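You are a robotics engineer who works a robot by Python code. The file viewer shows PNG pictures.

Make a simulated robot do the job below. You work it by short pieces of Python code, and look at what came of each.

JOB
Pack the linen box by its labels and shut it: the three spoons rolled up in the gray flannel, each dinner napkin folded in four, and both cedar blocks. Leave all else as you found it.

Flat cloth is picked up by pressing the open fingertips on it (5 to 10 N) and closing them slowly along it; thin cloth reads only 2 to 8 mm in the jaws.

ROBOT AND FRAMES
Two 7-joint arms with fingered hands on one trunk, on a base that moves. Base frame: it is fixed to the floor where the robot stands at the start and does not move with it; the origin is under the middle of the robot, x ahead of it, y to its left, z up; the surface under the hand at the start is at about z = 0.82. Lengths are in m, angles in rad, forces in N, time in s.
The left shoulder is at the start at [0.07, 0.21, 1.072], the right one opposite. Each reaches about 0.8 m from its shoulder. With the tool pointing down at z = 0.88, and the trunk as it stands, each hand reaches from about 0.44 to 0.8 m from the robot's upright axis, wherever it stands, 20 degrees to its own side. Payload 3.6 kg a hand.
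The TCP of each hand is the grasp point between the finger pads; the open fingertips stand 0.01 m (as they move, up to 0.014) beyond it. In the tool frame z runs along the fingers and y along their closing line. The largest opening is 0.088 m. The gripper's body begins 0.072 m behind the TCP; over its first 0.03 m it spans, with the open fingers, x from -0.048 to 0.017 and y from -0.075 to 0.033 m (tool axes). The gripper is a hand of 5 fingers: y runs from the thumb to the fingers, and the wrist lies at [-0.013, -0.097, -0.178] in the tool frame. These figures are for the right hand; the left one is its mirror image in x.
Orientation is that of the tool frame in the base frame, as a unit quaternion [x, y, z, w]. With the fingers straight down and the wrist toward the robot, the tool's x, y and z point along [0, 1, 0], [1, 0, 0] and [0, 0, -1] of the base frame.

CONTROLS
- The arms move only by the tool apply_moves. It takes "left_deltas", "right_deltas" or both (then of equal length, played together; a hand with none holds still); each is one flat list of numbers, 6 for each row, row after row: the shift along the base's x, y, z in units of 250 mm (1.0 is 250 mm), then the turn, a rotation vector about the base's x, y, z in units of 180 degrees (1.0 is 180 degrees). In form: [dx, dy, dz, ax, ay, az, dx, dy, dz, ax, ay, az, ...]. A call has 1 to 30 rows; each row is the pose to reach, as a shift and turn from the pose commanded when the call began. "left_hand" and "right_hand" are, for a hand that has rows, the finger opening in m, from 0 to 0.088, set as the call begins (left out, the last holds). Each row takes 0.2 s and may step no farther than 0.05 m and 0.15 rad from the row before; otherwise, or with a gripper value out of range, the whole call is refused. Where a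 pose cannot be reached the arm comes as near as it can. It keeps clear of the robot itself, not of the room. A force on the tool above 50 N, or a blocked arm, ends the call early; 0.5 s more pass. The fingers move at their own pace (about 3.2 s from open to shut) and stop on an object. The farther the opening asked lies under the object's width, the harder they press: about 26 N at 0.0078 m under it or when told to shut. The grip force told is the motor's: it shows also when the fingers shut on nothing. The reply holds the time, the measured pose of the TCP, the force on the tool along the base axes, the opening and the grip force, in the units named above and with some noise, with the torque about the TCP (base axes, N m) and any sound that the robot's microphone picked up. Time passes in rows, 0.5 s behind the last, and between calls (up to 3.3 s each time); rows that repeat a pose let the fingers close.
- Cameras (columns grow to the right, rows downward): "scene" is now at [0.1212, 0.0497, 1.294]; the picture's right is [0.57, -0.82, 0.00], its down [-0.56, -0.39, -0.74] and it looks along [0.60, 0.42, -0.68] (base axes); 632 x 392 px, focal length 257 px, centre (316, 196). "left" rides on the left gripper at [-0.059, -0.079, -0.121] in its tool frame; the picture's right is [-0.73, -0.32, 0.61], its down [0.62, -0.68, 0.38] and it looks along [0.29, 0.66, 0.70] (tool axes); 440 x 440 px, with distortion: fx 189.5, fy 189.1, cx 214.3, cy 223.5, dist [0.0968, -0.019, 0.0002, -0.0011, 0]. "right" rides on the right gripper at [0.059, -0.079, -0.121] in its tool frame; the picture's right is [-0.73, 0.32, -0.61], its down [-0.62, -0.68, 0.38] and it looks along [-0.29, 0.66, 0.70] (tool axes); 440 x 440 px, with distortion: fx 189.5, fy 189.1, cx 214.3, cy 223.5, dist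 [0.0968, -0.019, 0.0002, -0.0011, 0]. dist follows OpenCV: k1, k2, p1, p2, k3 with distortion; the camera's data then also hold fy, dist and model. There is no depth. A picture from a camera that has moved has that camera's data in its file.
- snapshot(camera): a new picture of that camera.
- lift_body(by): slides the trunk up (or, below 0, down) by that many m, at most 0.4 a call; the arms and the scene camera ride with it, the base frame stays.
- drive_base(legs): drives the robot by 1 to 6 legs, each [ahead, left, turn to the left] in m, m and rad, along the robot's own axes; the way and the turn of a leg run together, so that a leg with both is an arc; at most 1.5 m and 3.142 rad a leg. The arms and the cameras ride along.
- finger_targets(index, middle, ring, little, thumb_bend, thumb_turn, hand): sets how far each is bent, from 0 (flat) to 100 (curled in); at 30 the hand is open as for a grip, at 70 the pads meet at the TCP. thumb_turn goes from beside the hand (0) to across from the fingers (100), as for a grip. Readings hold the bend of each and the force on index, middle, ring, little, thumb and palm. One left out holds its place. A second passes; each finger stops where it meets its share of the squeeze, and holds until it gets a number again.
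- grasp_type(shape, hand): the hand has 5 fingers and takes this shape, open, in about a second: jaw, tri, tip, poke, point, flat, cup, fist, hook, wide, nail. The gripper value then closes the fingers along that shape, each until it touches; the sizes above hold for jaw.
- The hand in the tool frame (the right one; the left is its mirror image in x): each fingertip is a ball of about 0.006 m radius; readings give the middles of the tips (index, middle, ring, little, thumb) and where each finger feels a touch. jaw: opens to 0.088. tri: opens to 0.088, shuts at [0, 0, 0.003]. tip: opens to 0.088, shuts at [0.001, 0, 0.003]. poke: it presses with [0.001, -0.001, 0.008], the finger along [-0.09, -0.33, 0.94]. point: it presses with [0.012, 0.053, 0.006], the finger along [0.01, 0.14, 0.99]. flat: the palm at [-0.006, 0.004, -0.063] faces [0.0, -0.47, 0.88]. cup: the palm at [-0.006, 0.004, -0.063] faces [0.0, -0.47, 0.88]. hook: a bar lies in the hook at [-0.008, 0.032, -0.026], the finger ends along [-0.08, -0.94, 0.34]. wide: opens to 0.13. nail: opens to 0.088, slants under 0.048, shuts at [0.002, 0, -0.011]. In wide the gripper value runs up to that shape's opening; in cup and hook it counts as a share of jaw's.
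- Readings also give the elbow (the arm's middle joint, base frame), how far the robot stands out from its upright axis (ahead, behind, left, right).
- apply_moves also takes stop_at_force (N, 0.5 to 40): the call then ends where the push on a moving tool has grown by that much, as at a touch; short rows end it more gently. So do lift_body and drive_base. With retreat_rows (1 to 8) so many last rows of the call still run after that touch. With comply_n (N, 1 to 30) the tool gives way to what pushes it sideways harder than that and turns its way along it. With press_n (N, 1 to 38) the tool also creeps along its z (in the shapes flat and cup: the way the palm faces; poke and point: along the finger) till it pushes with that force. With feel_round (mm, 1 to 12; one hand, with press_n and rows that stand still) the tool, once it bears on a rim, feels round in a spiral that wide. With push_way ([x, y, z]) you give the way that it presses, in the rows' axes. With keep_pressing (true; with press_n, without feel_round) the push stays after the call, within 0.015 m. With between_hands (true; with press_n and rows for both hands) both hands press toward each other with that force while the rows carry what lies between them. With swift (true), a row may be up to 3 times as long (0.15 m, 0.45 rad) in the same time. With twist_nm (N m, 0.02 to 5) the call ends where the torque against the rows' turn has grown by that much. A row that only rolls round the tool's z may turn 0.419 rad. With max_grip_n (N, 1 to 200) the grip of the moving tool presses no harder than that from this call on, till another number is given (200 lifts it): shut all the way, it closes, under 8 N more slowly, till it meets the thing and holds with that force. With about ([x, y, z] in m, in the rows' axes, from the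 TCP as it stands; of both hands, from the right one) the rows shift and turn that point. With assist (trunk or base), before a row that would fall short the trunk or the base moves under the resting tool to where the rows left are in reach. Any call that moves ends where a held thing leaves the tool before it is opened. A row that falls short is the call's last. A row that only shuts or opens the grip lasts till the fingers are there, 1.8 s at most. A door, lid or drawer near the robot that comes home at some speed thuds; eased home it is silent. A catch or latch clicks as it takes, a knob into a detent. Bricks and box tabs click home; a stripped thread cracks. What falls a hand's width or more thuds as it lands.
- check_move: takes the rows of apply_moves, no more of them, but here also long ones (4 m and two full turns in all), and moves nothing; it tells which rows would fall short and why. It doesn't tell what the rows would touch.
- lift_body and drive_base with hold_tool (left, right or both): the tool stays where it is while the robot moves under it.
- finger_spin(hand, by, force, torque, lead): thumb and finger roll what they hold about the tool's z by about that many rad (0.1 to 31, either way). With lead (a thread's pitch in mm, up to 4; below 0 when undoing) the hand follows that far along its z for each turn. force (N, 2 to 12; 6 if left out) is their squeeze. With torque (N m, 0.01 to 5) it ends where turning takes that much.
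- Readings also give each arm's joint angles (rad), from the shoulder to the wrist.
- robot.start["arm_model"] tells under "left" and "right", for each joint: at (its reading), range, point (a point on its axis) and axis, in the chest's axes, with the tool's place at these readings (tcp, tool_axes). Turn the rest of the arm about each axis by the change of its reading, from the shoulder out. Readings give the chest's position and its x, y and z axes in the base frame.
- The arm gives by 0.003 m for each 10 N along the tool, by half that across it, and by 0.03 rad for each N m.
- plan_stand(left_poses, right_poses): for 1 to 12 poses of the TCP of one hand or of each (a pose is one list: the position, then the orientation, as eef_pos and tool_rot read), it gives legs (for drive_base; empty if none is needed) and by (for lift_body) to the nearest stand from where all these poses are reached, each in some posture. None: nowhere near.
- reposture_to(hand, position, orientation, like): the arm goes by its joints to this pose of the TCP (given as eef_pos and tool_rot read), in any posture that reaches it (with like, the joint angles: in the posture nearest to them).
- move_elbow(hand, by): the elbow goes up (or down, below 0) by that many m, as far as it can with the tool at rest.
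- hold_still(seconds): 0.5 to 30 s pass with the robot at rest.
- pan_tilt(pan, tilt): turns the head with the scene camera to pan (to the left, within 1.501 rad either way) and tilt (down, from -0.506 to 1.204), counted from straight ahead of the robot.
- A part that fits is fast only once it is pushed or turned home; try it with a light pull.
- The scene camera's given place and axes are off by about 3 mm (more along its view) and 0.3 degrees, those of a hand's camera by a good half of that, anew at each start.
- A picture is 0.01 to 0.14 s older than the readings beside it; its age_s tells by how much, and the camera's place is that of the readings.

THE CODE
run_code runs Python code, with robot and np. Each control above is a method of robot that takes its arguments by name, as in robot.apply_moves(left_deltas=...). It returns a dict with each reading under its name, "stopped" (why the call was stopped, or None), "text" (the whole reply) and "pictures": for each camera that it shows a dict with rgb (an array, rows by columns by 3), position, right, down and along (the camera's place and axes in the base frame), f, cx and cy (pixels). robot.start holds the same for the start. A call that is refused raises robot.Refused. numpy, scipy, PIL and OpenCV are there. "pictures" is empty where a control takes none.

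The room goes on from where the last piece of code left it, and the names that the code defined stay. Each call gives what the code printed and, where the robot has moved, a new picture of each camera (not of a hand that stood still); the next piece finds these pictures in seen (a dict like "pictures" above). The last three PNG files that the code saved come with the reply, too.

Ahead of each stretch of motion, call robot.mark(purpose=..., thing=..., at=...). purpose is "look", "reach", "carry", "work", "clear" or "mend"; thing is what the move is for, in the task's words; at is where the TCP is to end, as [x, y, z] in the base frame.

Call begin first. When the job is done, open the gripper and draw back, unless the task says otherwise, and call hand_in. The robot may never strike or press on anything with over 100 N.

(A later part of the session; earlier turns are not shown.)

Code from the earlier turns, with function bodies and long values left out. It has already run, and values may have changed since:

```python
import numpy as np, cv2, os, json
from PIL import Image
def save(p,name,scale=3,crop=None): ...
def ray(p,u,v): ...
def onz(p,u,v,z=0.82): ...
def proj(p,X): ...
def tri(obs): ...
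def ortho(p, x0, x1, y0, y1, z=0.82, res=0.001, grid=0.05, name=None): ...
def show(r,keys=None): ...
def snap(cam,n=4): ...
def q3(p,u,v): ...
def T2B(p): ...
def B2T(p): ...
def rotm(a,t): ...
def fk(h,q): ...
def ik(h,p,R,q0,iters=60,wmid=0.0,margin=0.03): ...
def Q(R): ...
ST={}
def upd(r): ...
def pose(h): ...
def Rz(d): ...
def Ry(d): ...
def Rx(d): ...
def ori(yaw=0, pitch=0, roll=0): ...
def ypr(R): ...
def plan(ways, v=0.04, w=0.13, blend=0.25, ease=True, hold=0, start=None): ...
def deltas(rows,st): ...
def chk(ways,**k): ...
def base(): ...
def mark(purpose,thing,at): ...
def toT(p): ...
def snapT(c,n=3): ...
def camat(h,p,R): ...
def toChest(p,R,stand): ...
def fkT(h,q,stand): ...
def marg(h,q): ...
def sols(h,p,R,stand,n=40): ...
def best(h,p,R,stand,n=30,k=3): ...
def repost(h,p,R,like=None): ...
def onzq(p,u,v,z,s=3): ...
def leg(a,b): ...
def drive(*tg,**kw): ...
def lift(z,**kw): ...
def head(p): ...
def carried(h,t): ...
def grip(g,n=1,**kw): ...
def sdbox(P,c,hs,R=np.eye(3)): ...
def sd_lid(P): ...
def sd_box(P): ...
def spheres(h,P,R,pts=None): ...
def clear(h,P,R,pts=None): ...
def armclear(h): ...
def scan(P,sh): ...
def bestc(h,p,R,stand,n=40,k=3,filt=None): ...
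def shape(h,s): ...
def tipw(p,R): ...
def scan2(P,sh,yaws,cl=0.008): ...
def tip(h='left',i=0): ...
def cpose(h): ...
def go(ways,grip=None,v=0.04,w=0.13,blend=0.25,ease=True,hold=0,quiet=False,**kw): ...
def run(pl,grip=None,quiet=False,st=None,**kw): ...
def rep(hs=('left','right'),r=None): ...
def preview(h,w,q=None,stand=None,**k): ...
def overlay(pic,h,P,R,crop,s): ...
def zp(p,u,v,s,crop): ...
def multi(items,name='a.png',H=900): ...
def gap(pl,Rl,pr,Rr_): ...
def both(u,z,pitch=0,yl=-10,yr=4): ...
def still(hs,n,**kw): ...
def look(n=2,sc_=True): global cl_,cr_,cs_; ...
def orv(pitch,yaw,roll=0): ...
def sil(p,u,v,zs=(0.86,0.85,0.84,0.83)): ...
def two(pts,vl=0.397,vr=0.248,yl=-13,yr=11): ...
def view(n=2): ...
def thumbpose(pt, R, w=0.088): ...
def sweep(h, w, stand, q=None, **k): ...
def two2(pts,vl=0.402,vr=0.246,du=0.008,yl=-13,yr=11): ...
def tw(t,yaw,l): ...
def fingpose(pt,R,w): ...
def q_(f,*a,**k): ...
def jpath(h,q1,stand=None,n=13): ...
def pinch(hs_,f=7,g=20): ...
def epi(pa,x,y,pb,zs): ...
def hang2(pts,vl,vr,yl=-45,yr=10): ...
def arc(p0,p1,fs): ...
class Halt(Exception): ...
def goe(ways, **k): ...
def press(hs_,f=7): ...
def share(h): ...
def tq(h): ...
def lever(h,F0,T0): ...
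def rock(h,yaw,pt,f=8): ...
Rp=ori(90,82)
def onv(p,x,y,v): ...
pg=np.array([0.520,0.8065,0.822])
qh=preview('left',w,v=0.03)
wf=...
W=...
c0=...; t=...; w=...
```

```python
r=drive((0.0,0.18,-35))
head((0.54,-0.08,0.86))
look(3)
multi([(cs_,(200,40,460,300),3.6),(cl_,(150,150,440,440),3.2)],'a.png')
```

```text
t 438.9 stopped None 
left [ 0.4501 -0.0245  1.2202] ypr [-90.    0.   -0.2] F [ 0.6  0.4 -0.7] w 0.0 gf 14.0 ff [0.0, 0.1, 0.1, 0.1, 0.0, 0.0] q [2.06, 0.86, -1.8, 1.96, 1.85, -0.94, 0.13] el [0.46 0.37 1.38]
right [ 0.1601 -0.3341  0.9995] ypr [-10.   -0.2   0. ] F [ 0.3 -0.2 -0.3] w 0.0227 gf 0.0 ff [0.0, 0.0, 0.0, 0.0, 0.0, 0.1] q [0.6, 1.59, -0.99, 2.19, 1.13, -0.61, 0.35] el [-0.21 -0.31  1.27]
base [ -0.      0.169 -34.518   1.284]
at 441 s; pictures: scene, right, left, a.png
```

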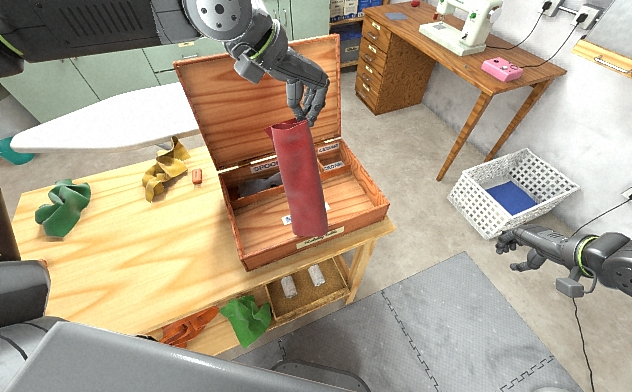

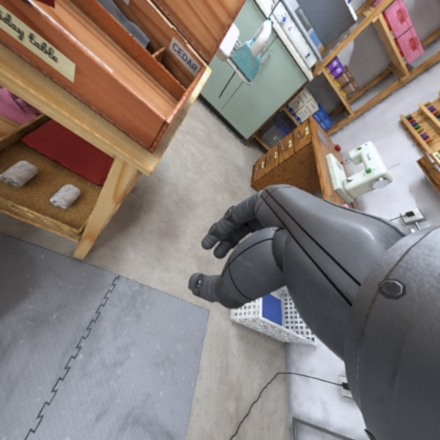

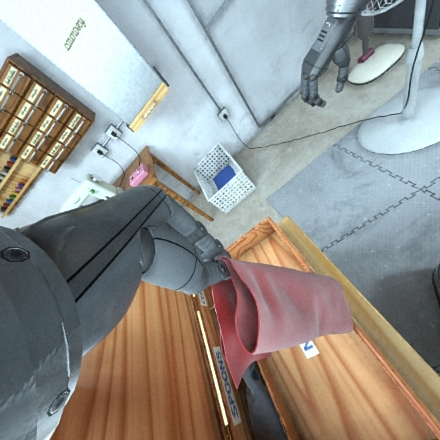

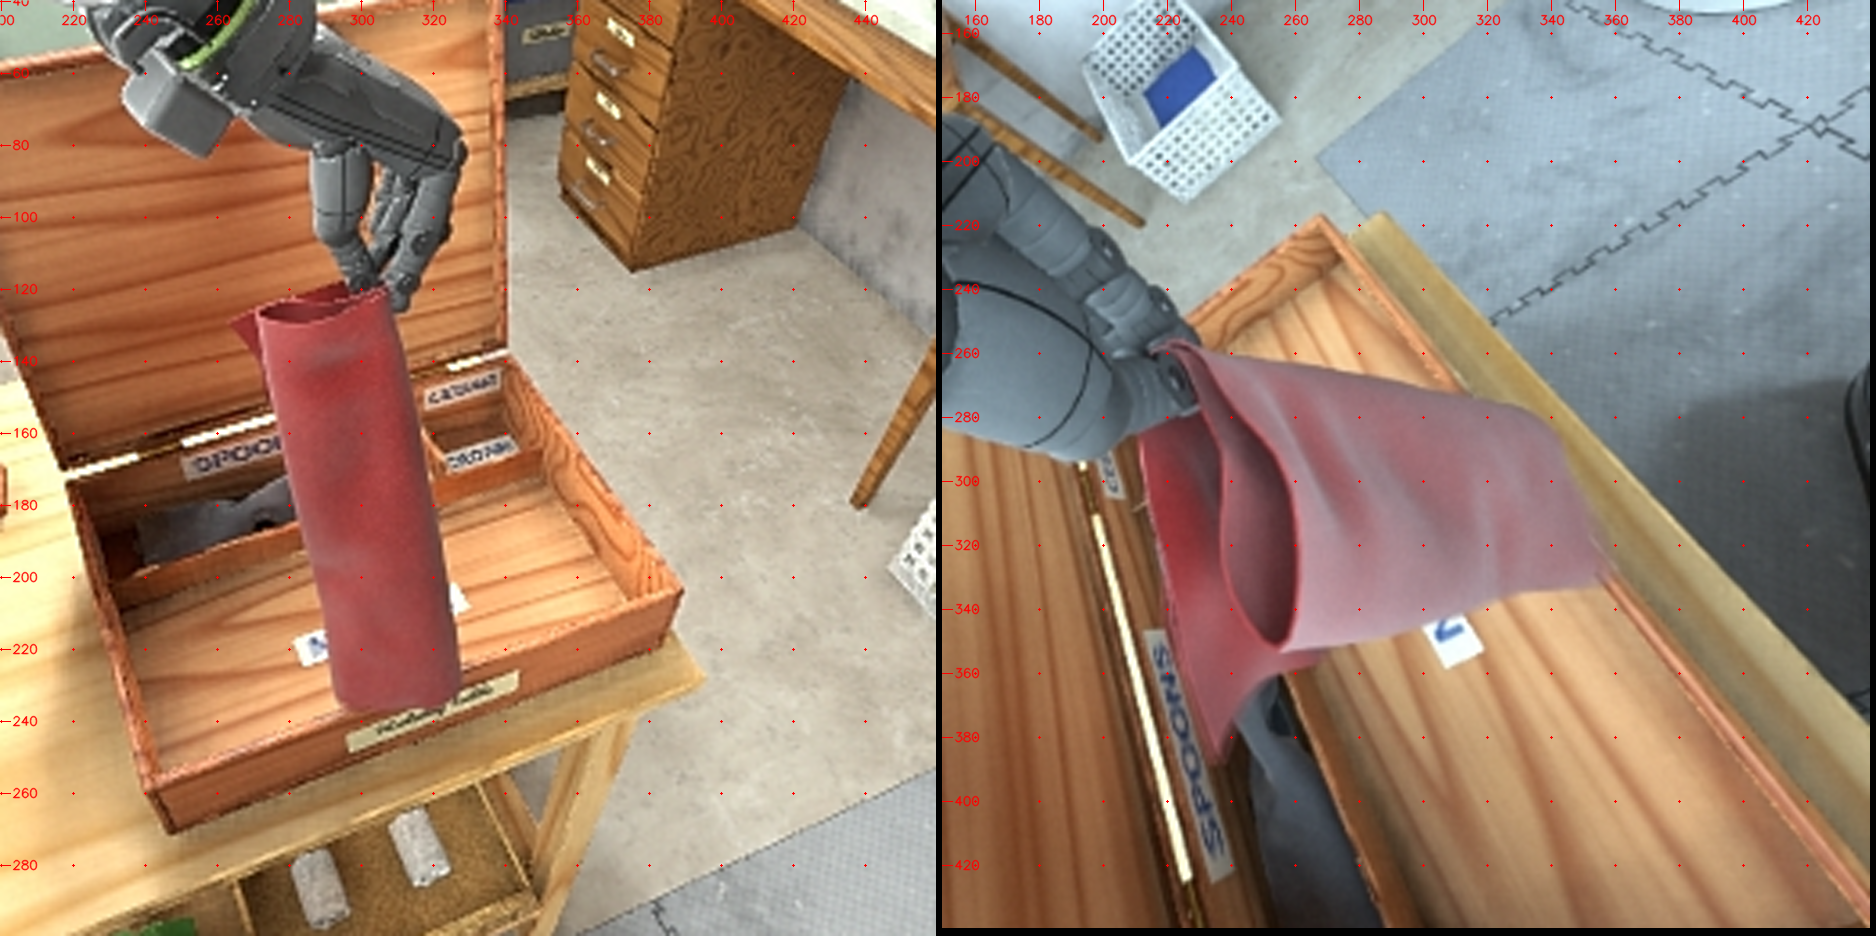

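```python
w=[((0.525,0.02,1.19),ori(-90,25)),((0.53,0.03,1.145),ori(-90,45))]
wf=[((0.53,-0.03,1.10),ori(-90,45)),((0.53,-0.22,0.965),ori(-90,35)),((0.53,-0.14,0.93),ori(-90,10)),((0.53,-0.07,0.845),ori(-90,-10))]
print(sweep('left',[w[0],w[1]]+wf,base(),v=0.03))
t=chk({'left':w+wf},v=0.03)
t=chk({'left':w},v=0.02)
if 'every row' in t:
    r=go({'left':w},v=0.02,w=0.09,max_grip_n=9)
    look(3)
    multi([(cs_,(200,40,460,300),3.6),(cl_,(150,150,440,440),3.2)],'a.png')
```

```text
(np.float64(0.0459), np.float64(0.03), np.float64(-0.048), array([ 1.24,  0.57, -1.99,  1.23,  2.44, -0.19, -1.09]))
left hand would fall short: row 14, 15, 16, 17, 18 (row 14: joint 3, 6 at its end (1 is at the shoulder); short by 0.007 m and 0.0 rad; another posture of the arm reaches the last pose; with assist the robot looks for a place from which the rows are in reach)
left fingertips at the last pose, as now bent (base frame): [[0.53, -0.012, 0.842], [0.541, -0.009, 0.842], [0.557, -0.005, 0.845], [0.57, -0.012, 0.857], [0.533, -0.003, 0.841]]
every row is in reach
left fingertips at the last pose, as now bent (base frame): [[0.519, 0.09, 1.142], [0.529, 0.093, 1.144], [0.545, 0.093, 1.147], [0.56, 0.08, 1.147], [0.522, 0.097, 1.149]]
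t 444.0 stopped None 
left [0.5296 0.0298 1.1452] ypr [-90.2  45.    0. ] F [0.2 0.5 0.3] w 0.0 gf 8.8 ff [0.1, 0.0, 0.0, 0.0, 0.0, 0.0] q [2.11, 0.42, -2.26, 1.42, 2.12, -1.39, -0.22] el [0.45 0.24 1.41]
at 445 s; pictures: scene, left, a.png
```

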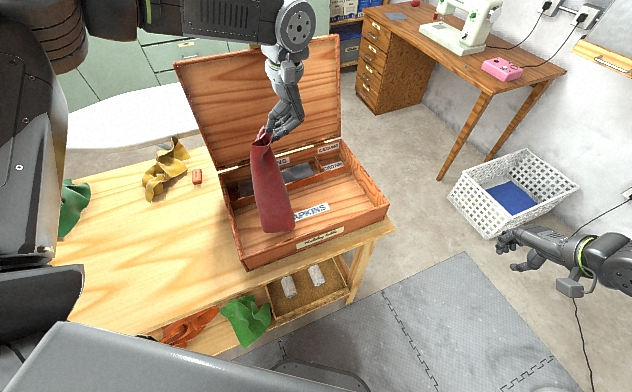

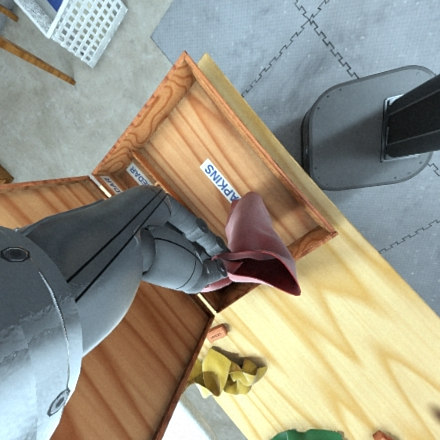

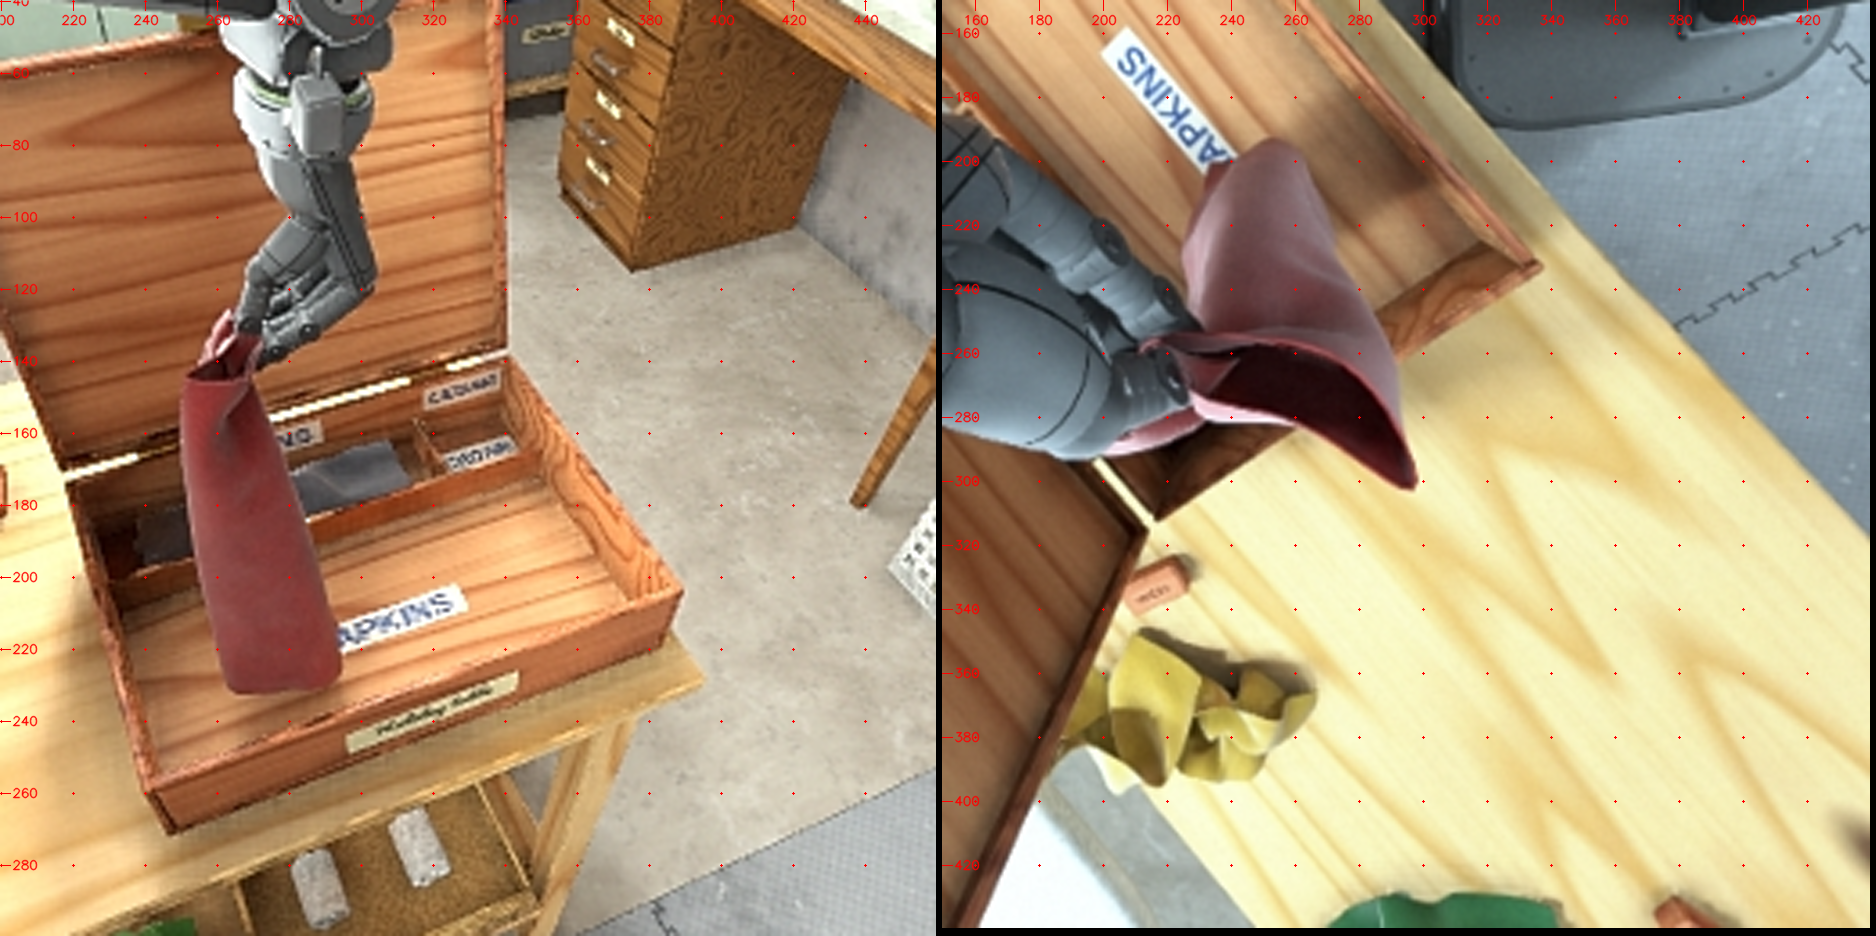

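```python
look(200)
print(pose('left'), ypr(pose('left')[1]) if 'ypr' in globals() else '')
print(base())
import inspect
```

```text
(array([0.5296, 0.0298, 1.1452]), array([[ 1.    , -0.002 ,  0.0023],
       [-0.003 , -0.707 ,  0.7072],
       [ 0.0002, -0.7072, -0.707 ]])) [-90.2  45.    0. ]
(np.float64(-0.00037915191543870844), np.float64(0.16892882005100557), np.float64(-34.51763618189726), 1.2845)
at 445 s; pictures: none, as the robot has not moved
```

```python
multi([(cs_,(0,0,632,392),2)],'a.png')
multi([(cl_,(0,0,440,440),2),(cr_,(0,0,440,440),2)],'b.png')
```

```text
at 445 s; pictures: a.png, b.png
```

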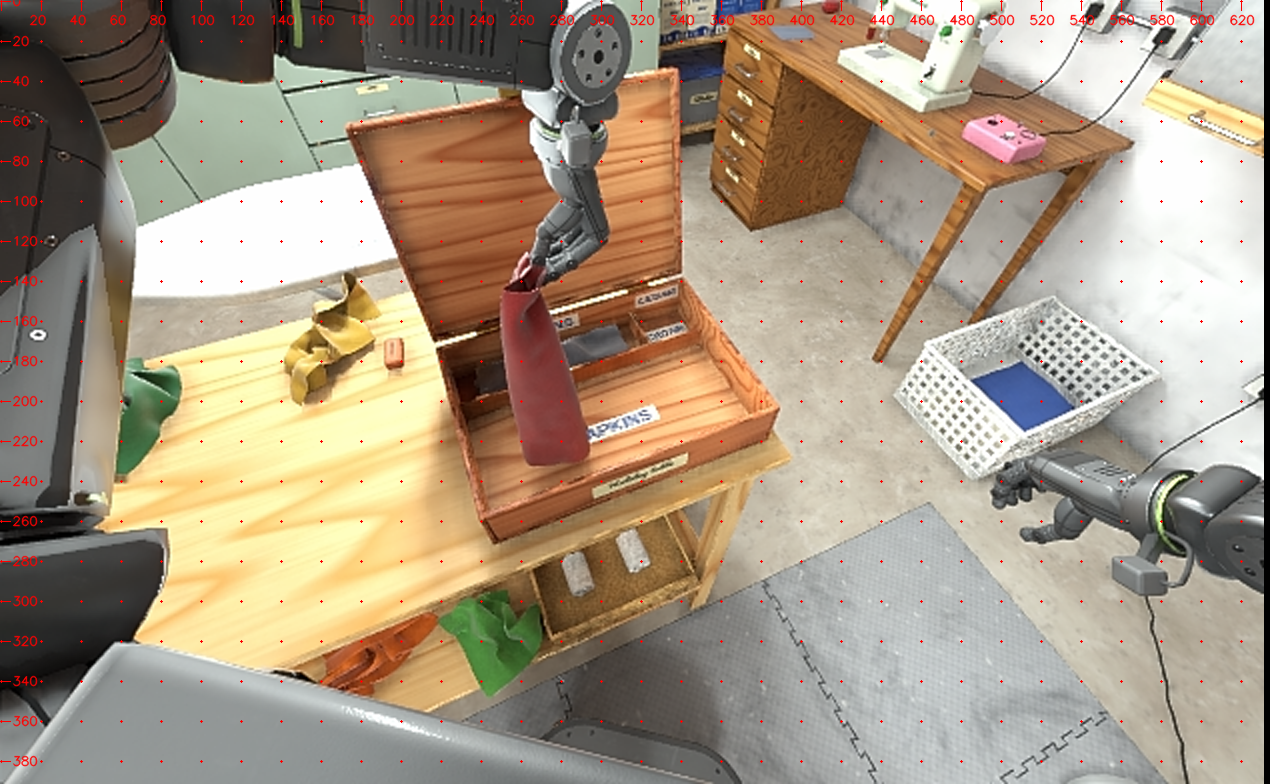

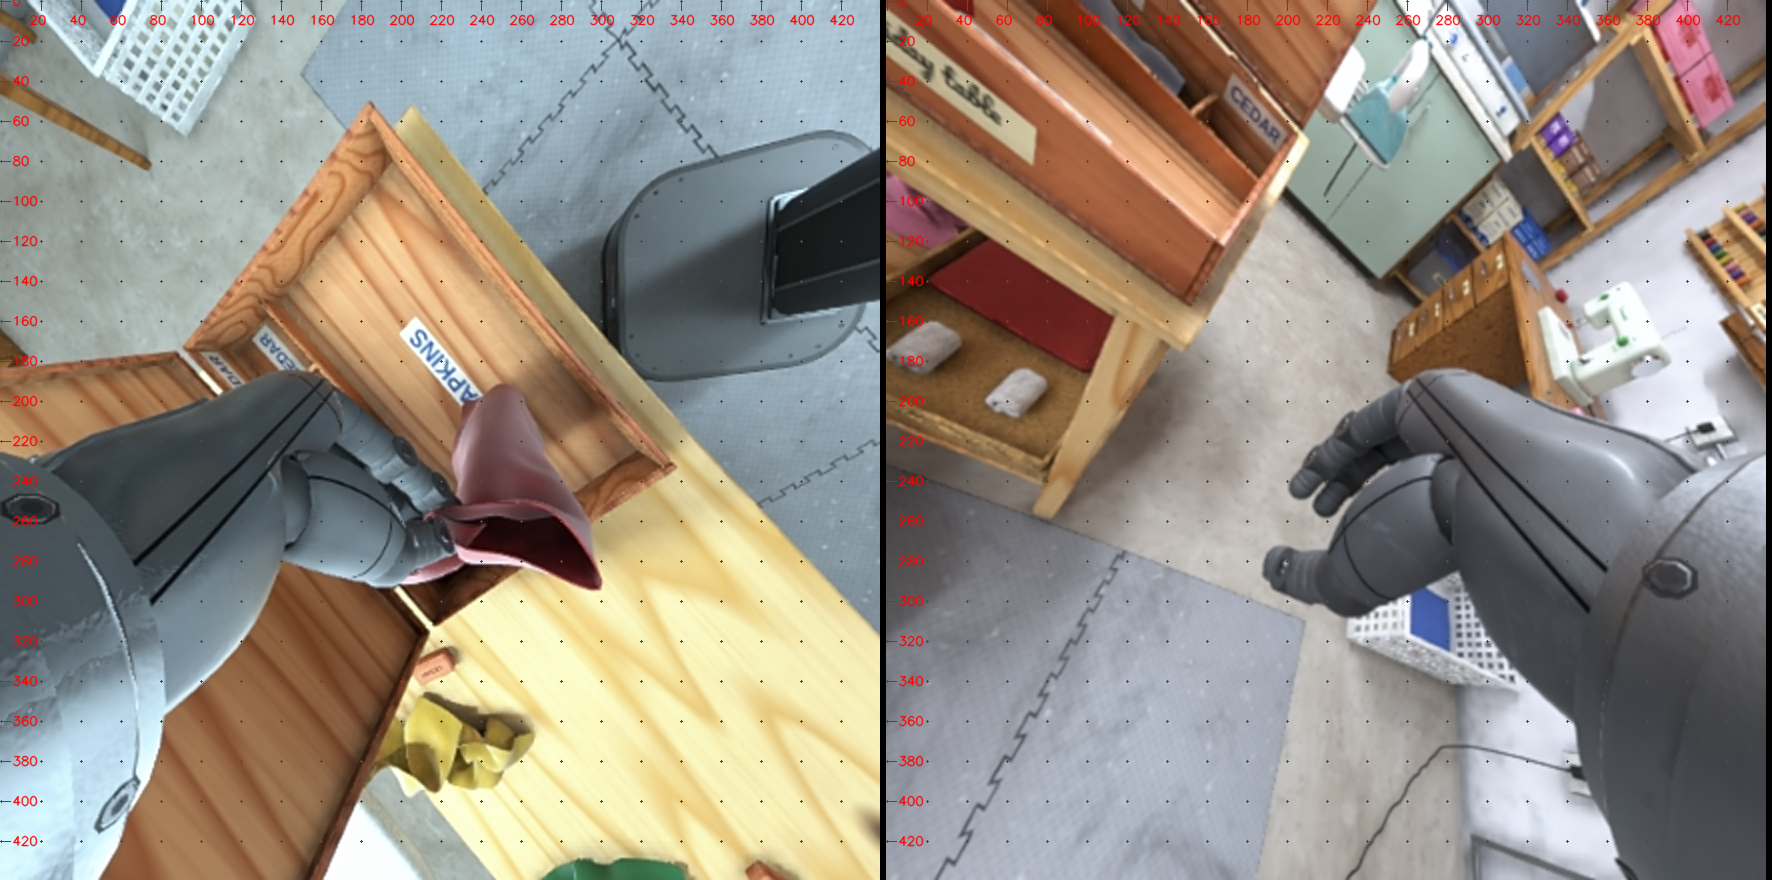

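```python
multi([(cs_,(220,100,340,260),6),(cl_,(180,170,320,320),6.4)],'a.png')
print(cs_['position'],cl_['position'])
```

```text
[0.1151 0.11   1.4878] [0.4701 0.0001 1.2861]
at 445 s; pictures: a.png
```

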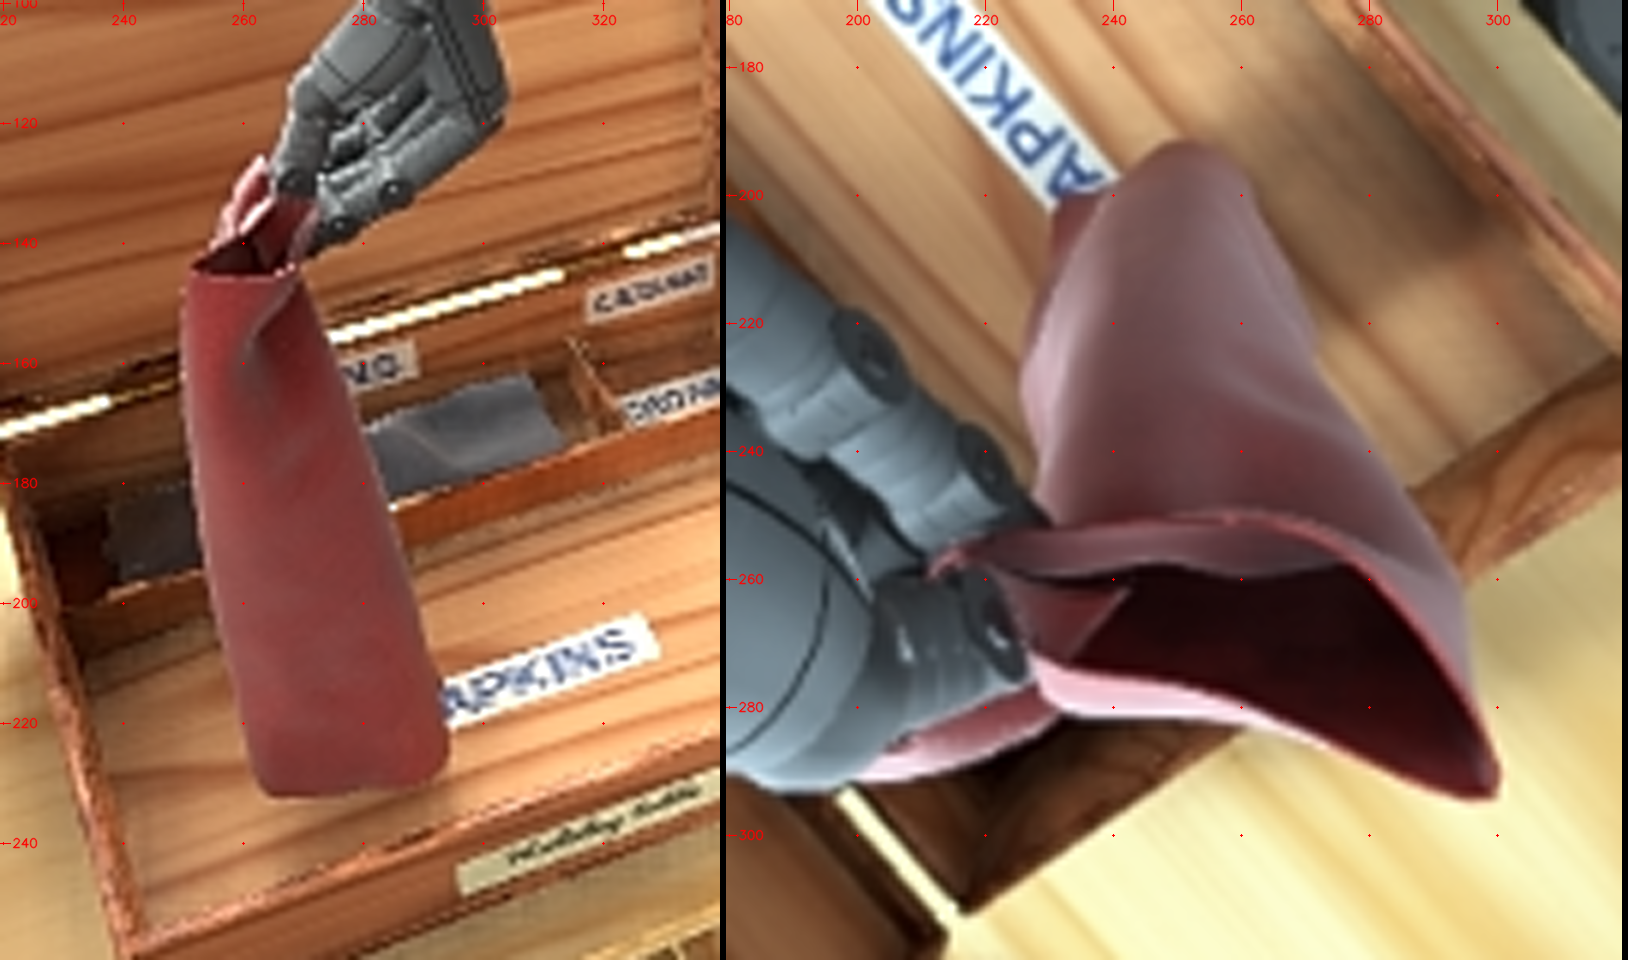

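```python
print(tri([(cs_,252,144.5),(cl_,299,292)]))
print(tri([(cs_,293,227),(cl_,252,192)]))
print(tri([(cs_,269,144),(cl_,268,251)]))
for px,py in [(263,232),(293,227)]:
    print([onz(cs_,px,py,z).round(3) for z in (0.84,0.86)])
print([onz(cl_,231,201,z).round(3) for z in (0.84,0.86)])
print([onz(cs_,263,126,z).round(3) for z in (1.10,1.12,1.14)])
```

```text
(array([0.4958, 0.0732, 1.1669]), [0.001882119007209499, 0.0018821190072094045])
(array([0.4914, 0.0176, 0.8399]), [0.0032602316221532956, 0.003260231622153322])
(array([0.494 , 0.0426, 1.1596]), [0.0012826589476960702, 0.0012826589476961137])
[array([0.511, 0.105, 0.84 ]), array([0.499, 0.105, 0.86 ])]
[array([0.492, 0.021, 0.84 ]), array([0.481, 0.023, 0.86 ])]
[array([ 0.54 , -0.002,  0.84 ]), array([ 0.536, -0.002,  0.86 ])]
[array([0.632, 0.026, 1.1  ]), array([0.605, 0.03 , 1.12 ]), array([0.578, 0.034, 1.14 ])]
at 445 s; pictures: none, as the robot has not moved
```

```python
w=[((0.54,0.03,1.145),ori(-40,25))]
chk({'left':w}); preview('left',w)
w2=w+[((0.54,-0.005,1.115),ori(-45,25)),((0.535,-0.07,1.05),ori(-70,20)),((0.53,-0.14,0.985),ori(-90,15))]
chk({'left':w2}); preview('left',w2)
```

```text
every row is in reach
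left fingertips at the last pose, as now bent (base frame): [[0.53, 0.085, 1.141], [0.536, 0.101, 1.142], [0.544, 0.111, 1.146], [0.561, 0.115, 1.152], [0.528, 0.094, 1.146]]
[(0.205, 11), (0.2, 11), (0.195, 11), (0.191, 11), (0.188, 11), (0.185, 11), (0.183, 11), (0.182, 11), (0.181, 11)] [ 2.28  0.59 -2.42  1.64  2.03 -1.03  0.65]
every row is in reach
left fingertips at the last pose, as now bent (base frame): [[0.536, -0.081, 0.982], [0.552, -0.076, 0.981], [0.565, -0.075, 0.985], [0.579, -0.084, 0.994], [0.542, -0.073, 0.985]]
[(0.205, 11), (0.199, 11), (0.194, 11), (0.19, 11), (0.187, 11), (0.184, 11), (0.182, 11), (0.18, 11), (0.176, 11), (0.172, 11), (0.163, 13), (0.145, 13), (0.125, 13), (0.104, 13), (0.082, 13), (0.071, 13)] [ 1.63  0.22 -2.1   1.03  2.04 -0.8  -0.32]
at 445 s; pictures: scene
```

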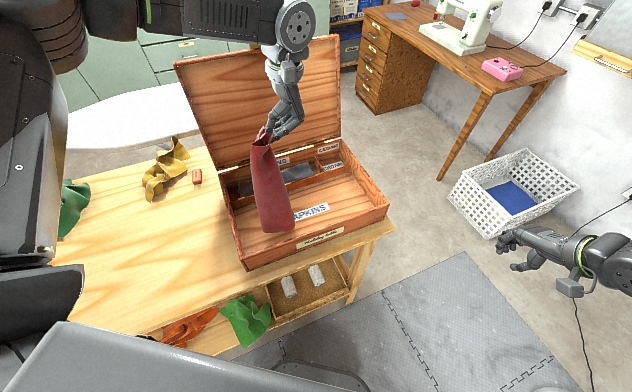

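```python
mark('carry','red dinner napkin',(0.54,0.02,1.14))
r=go({'left':[((0.54,0.02,1.142),ori(-40,25))]},v=0.03,w=0.10)
look(3)
multi([(cs_,(200,90,360,260),5.5),(cl_,(130,130,350,350),4.2)],'a.png')
```

```text
t 447.8 stopped None 
left [0.5406 0.0199 1.142 ] ypr [-40.1  25.1  -0.2] F [-0.5  0.3  0.7] w 0.0 gf 8.6 ff [0.0, 0.0, 0.0, 0.1, 0.1, 0.0] q [2.16, 0.65, -2.22, 1.65, 1.88, -1.13, 0.74] el [0.46 0.31 1.41]
at 448 s; pictures: scene, left, a.png
```

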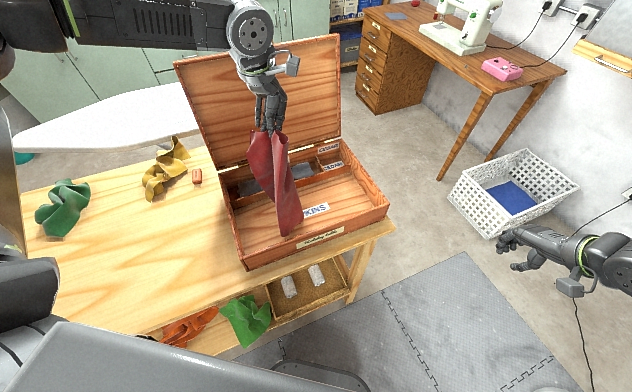

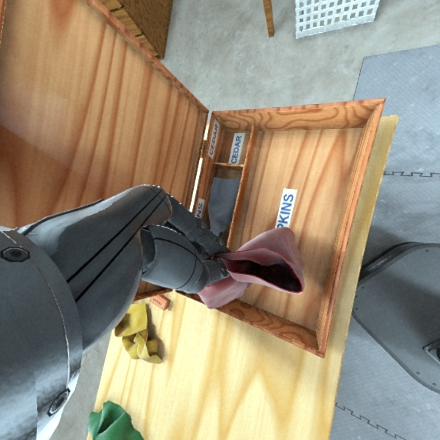

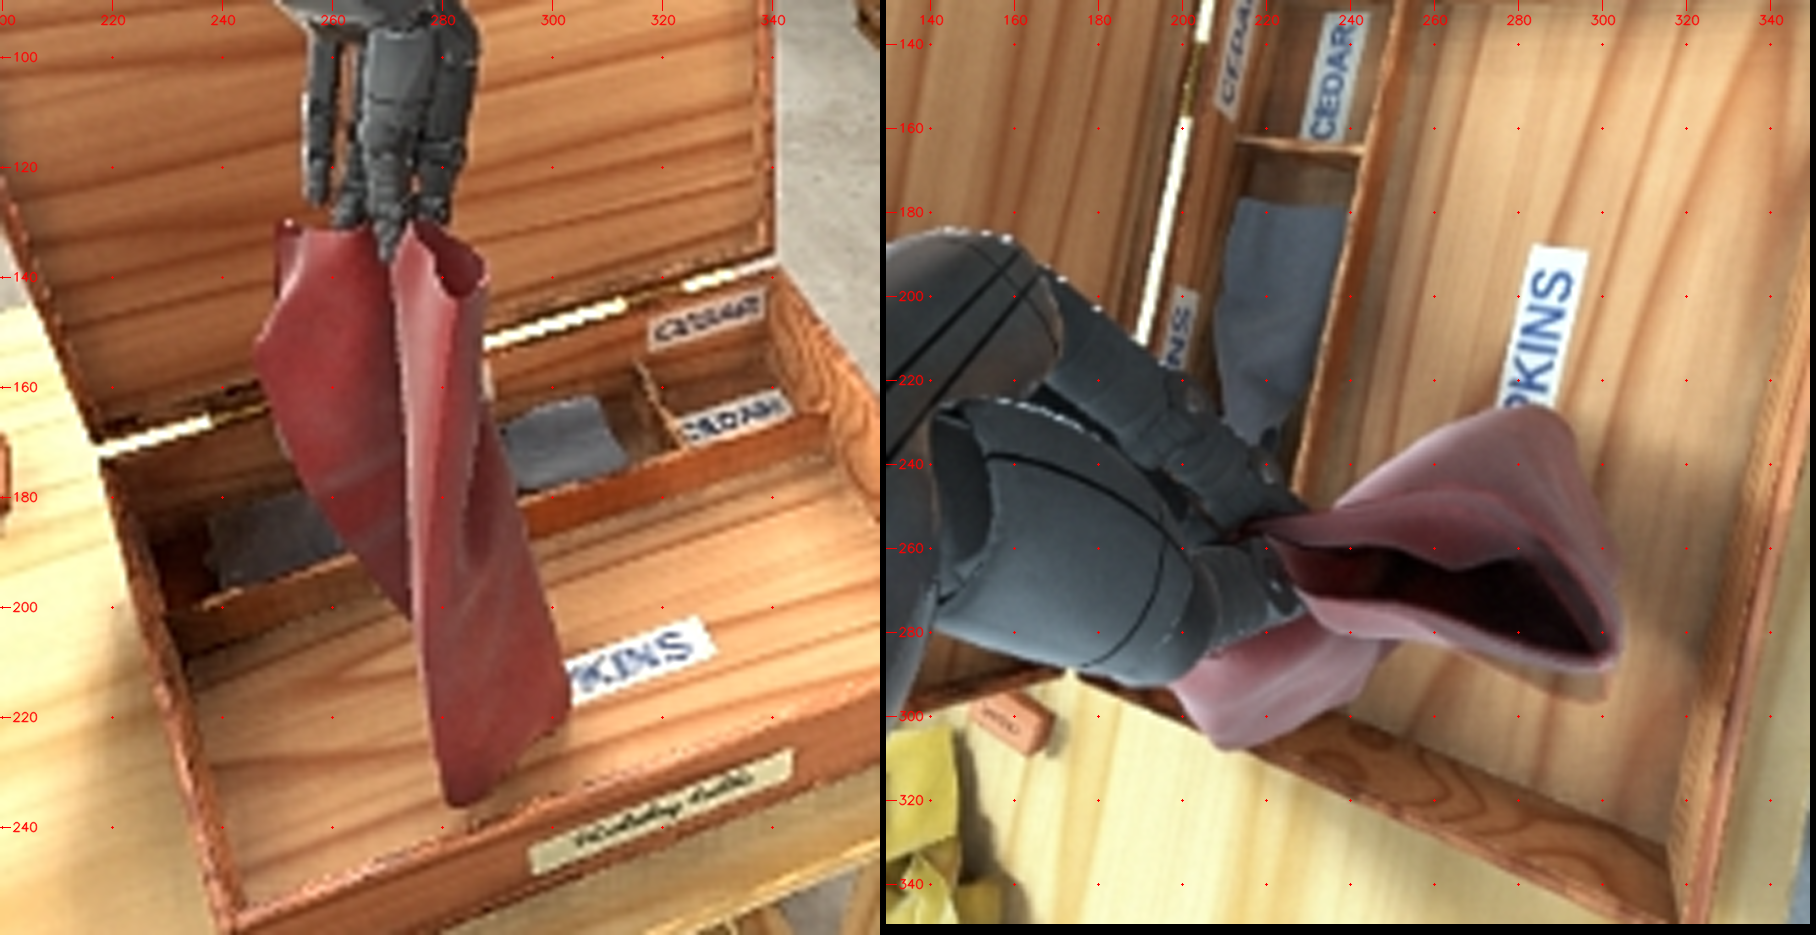

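```python
print(tri([(cs_,303,217),(cl_,288,228)]))
print([onz(cs_,283,236,z).round(3) for z in (0.83,0.84,0.86)])
print([onz(cl_,302,270,z).round(3) for z in (0.83,0.84,0.86)])
print(tri([(cs_,246,154),(cl_,209,307)]))
print(tri([(cs_,284,143),(cl_,302,286)]))
print([onz(cl_,245,243,z).round(3) for z in (0.83,0.84,0.86)])
print([onz(cl_,245,290,z).round(3) for z in (0.83,0.9,1.0)])
print([onz(cs_,274,200,z).round(3) for z in (0.84,0.9,1.0)])
print([onz(cs_,255,175,z).round(3) for z in (0.9,1.0,1.05)])
```

```text
(array([ 0.5175, -0.0219,  0.8305]), [0.001986906219239473, 0.001986906219239499])
[array([0.481, 0.056, 0.83 ]), array([0.475, 0.057, 0.84 ]), array([0.464, 0.059, 0.86 ])]
[array([0.474, 0.058, 0.83 ]), array([0.474, 0.056, 0.84 ]), array([0.474, 0.053, 0.86 ])]
(array([0.5634, 0.086 , 1.0888]), [0.0009685534979903095, 0.0009685534979902494])
(array([0.4823, 0.0168, 1.1617]), [0.0011652087713475549, 0.0011652087713475286])
[array([0.604, 0.032, 0.83 ]), array([0.602, 0.031, 0.84 ]), array([0.596, 0.029, 0.86 ])]
[array([0.581, 0.141, 0.83 ]), array([0.567, 0.117, 0.9  ]), array([0.546, 0.084, 1.   ])]
[array([0.607, 0.042, 0.84 ]), array([0.561, 0.048, 0.9  ]), array([0.485, 0.059, 1.   ])]
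[array([0.676, 0.073, 0.9  ]), array([0.58 , 0.079, 1.   ]), array([0.532, 0.082, 1.05 ])]
at 448 s; pictures: none, as the robot has not moved
```

```python
w=[((0.538,-0.05,1.12),ori(-50,25)),((0.533,-0.13,1.06),ori(-70,20)),((0.53,-0.195,0.985),ori(-87,12))]
t=chk({'left':w}); preview('left',w)
if 'every row' in t:
    mark('work','red dinner napkin',w[-1][0])
    r=go({'left':w},v=0.022,w=0.10)
    look(3)
    multi([(cs_,(230,130,390,270),6),(cl_,(130,130,350,350),4.2)],'a.png')
```

```text
every row is in reach
left fingertips at the last pose, as now bent (base frame): [[0.542, -0.136, 0.982], [0.557, -0.13, 0.982], [0.57, -0.128, 0.985], [0.584, -0.13, 0.996], [0.547, -0.128, 0.984]]
[(0.179, 11), (0.178, 11), (0.177, 11), (0.175, 13), (0.156, 13), (0.134, 13), (0.11, 13), (0.085, 13), (0.072, 13)] [ 1.51  0.06 -1.92  0.72  1.96 -0.88 -0.35]
t 451.9 stopped None 
left [ 0.5298 -0.1951  0.9845] ypr [-86.7  11.9  -0. ] F [0.3 0.2 0.6] w 0.0 gf 8.7 ff [0.0, 0.1, 0.0, 0.1, 0.0, 0.1] q [1.51, 0.08, -1.9, 0.78, 1.88, -0.87, -0.29] el [0.43 0.13 1.25]
at 453 s; pictures: scene, left, a.png
```

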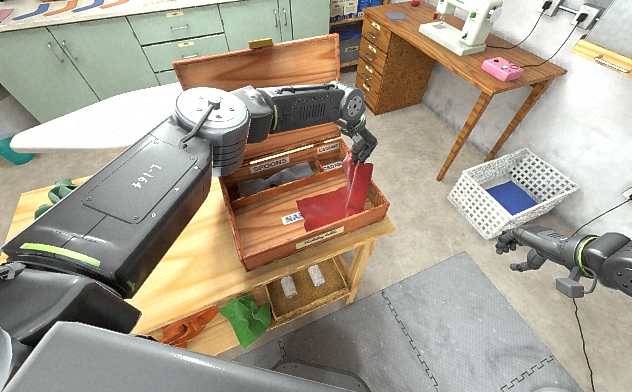

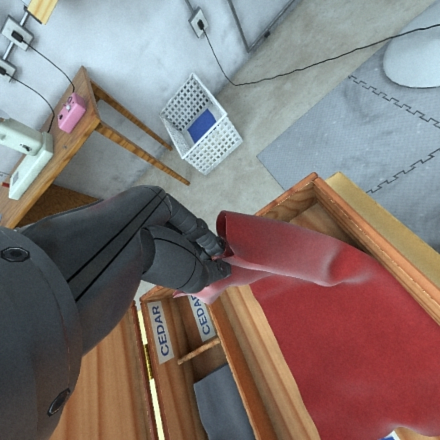

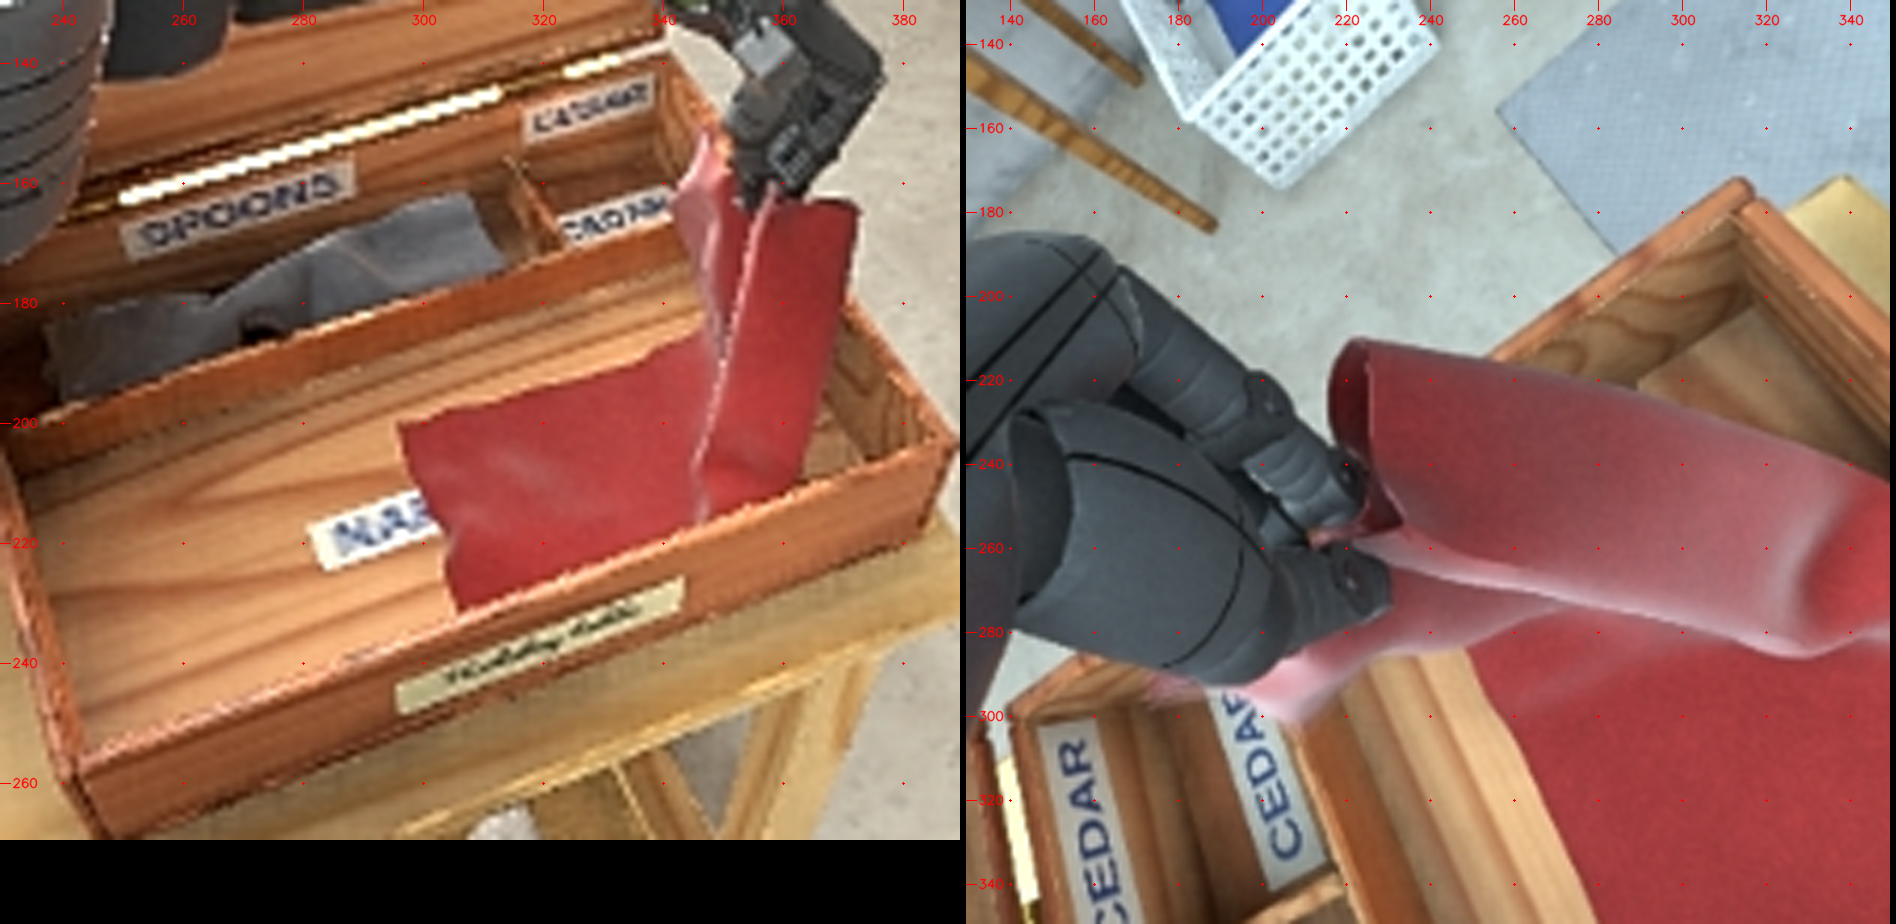

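```python
look(5)
a=ortho(cl_,0.40,0.66,-0.27,0.05,z=0.829,res=0.0004,grid=0.02);b=ortho(cs_,0.40,0.66,-0.27,0.05,z=0.829,res=0.0004,grid=0.02)
Image.fromarray(np.hstack([a,b])).save('a.png')
print(tri([(cs_,371,164),(cl_,222,211)]))
print(tri([(cs_,347,151),(cl_,172,295)]))
print(tri([(cs_,342,163),(cl_,208,302)]))
print(tri([(cs_,345,208),(cl_,329,286)]))
print(onz(cs_,296,200,0.829),onz(cs_,304,222,0.829),onz(cs_,306,231,0.829))
multi([(cl_,(150,150,440,440),3.2)],'b.png')
```

```text
(array([ 0.5074, -0.2247,  0.988 ]), [0.003684343438747582, 0.003684343438747525])
(array([ 0.611 , -0.2048,  0.9546]), [0.002224888611661105, 0.0022248886116610017])
(array([ 0.5973, -0.1854,  0.9207]), [0.0005497158960382216, 0.0005497158960381805])
(array([ 0.4838, -0.1453,  0.8517]), [0.0016264036545908314, 0.0016264036545907891])
[ 0.5876 -0.0242  0.829 ] [ 0.5015 -0.0173  0.829 ] [ 0.4707 -0.0113  0.829 ]
at 453 s; pictures: a.png, b.png
```

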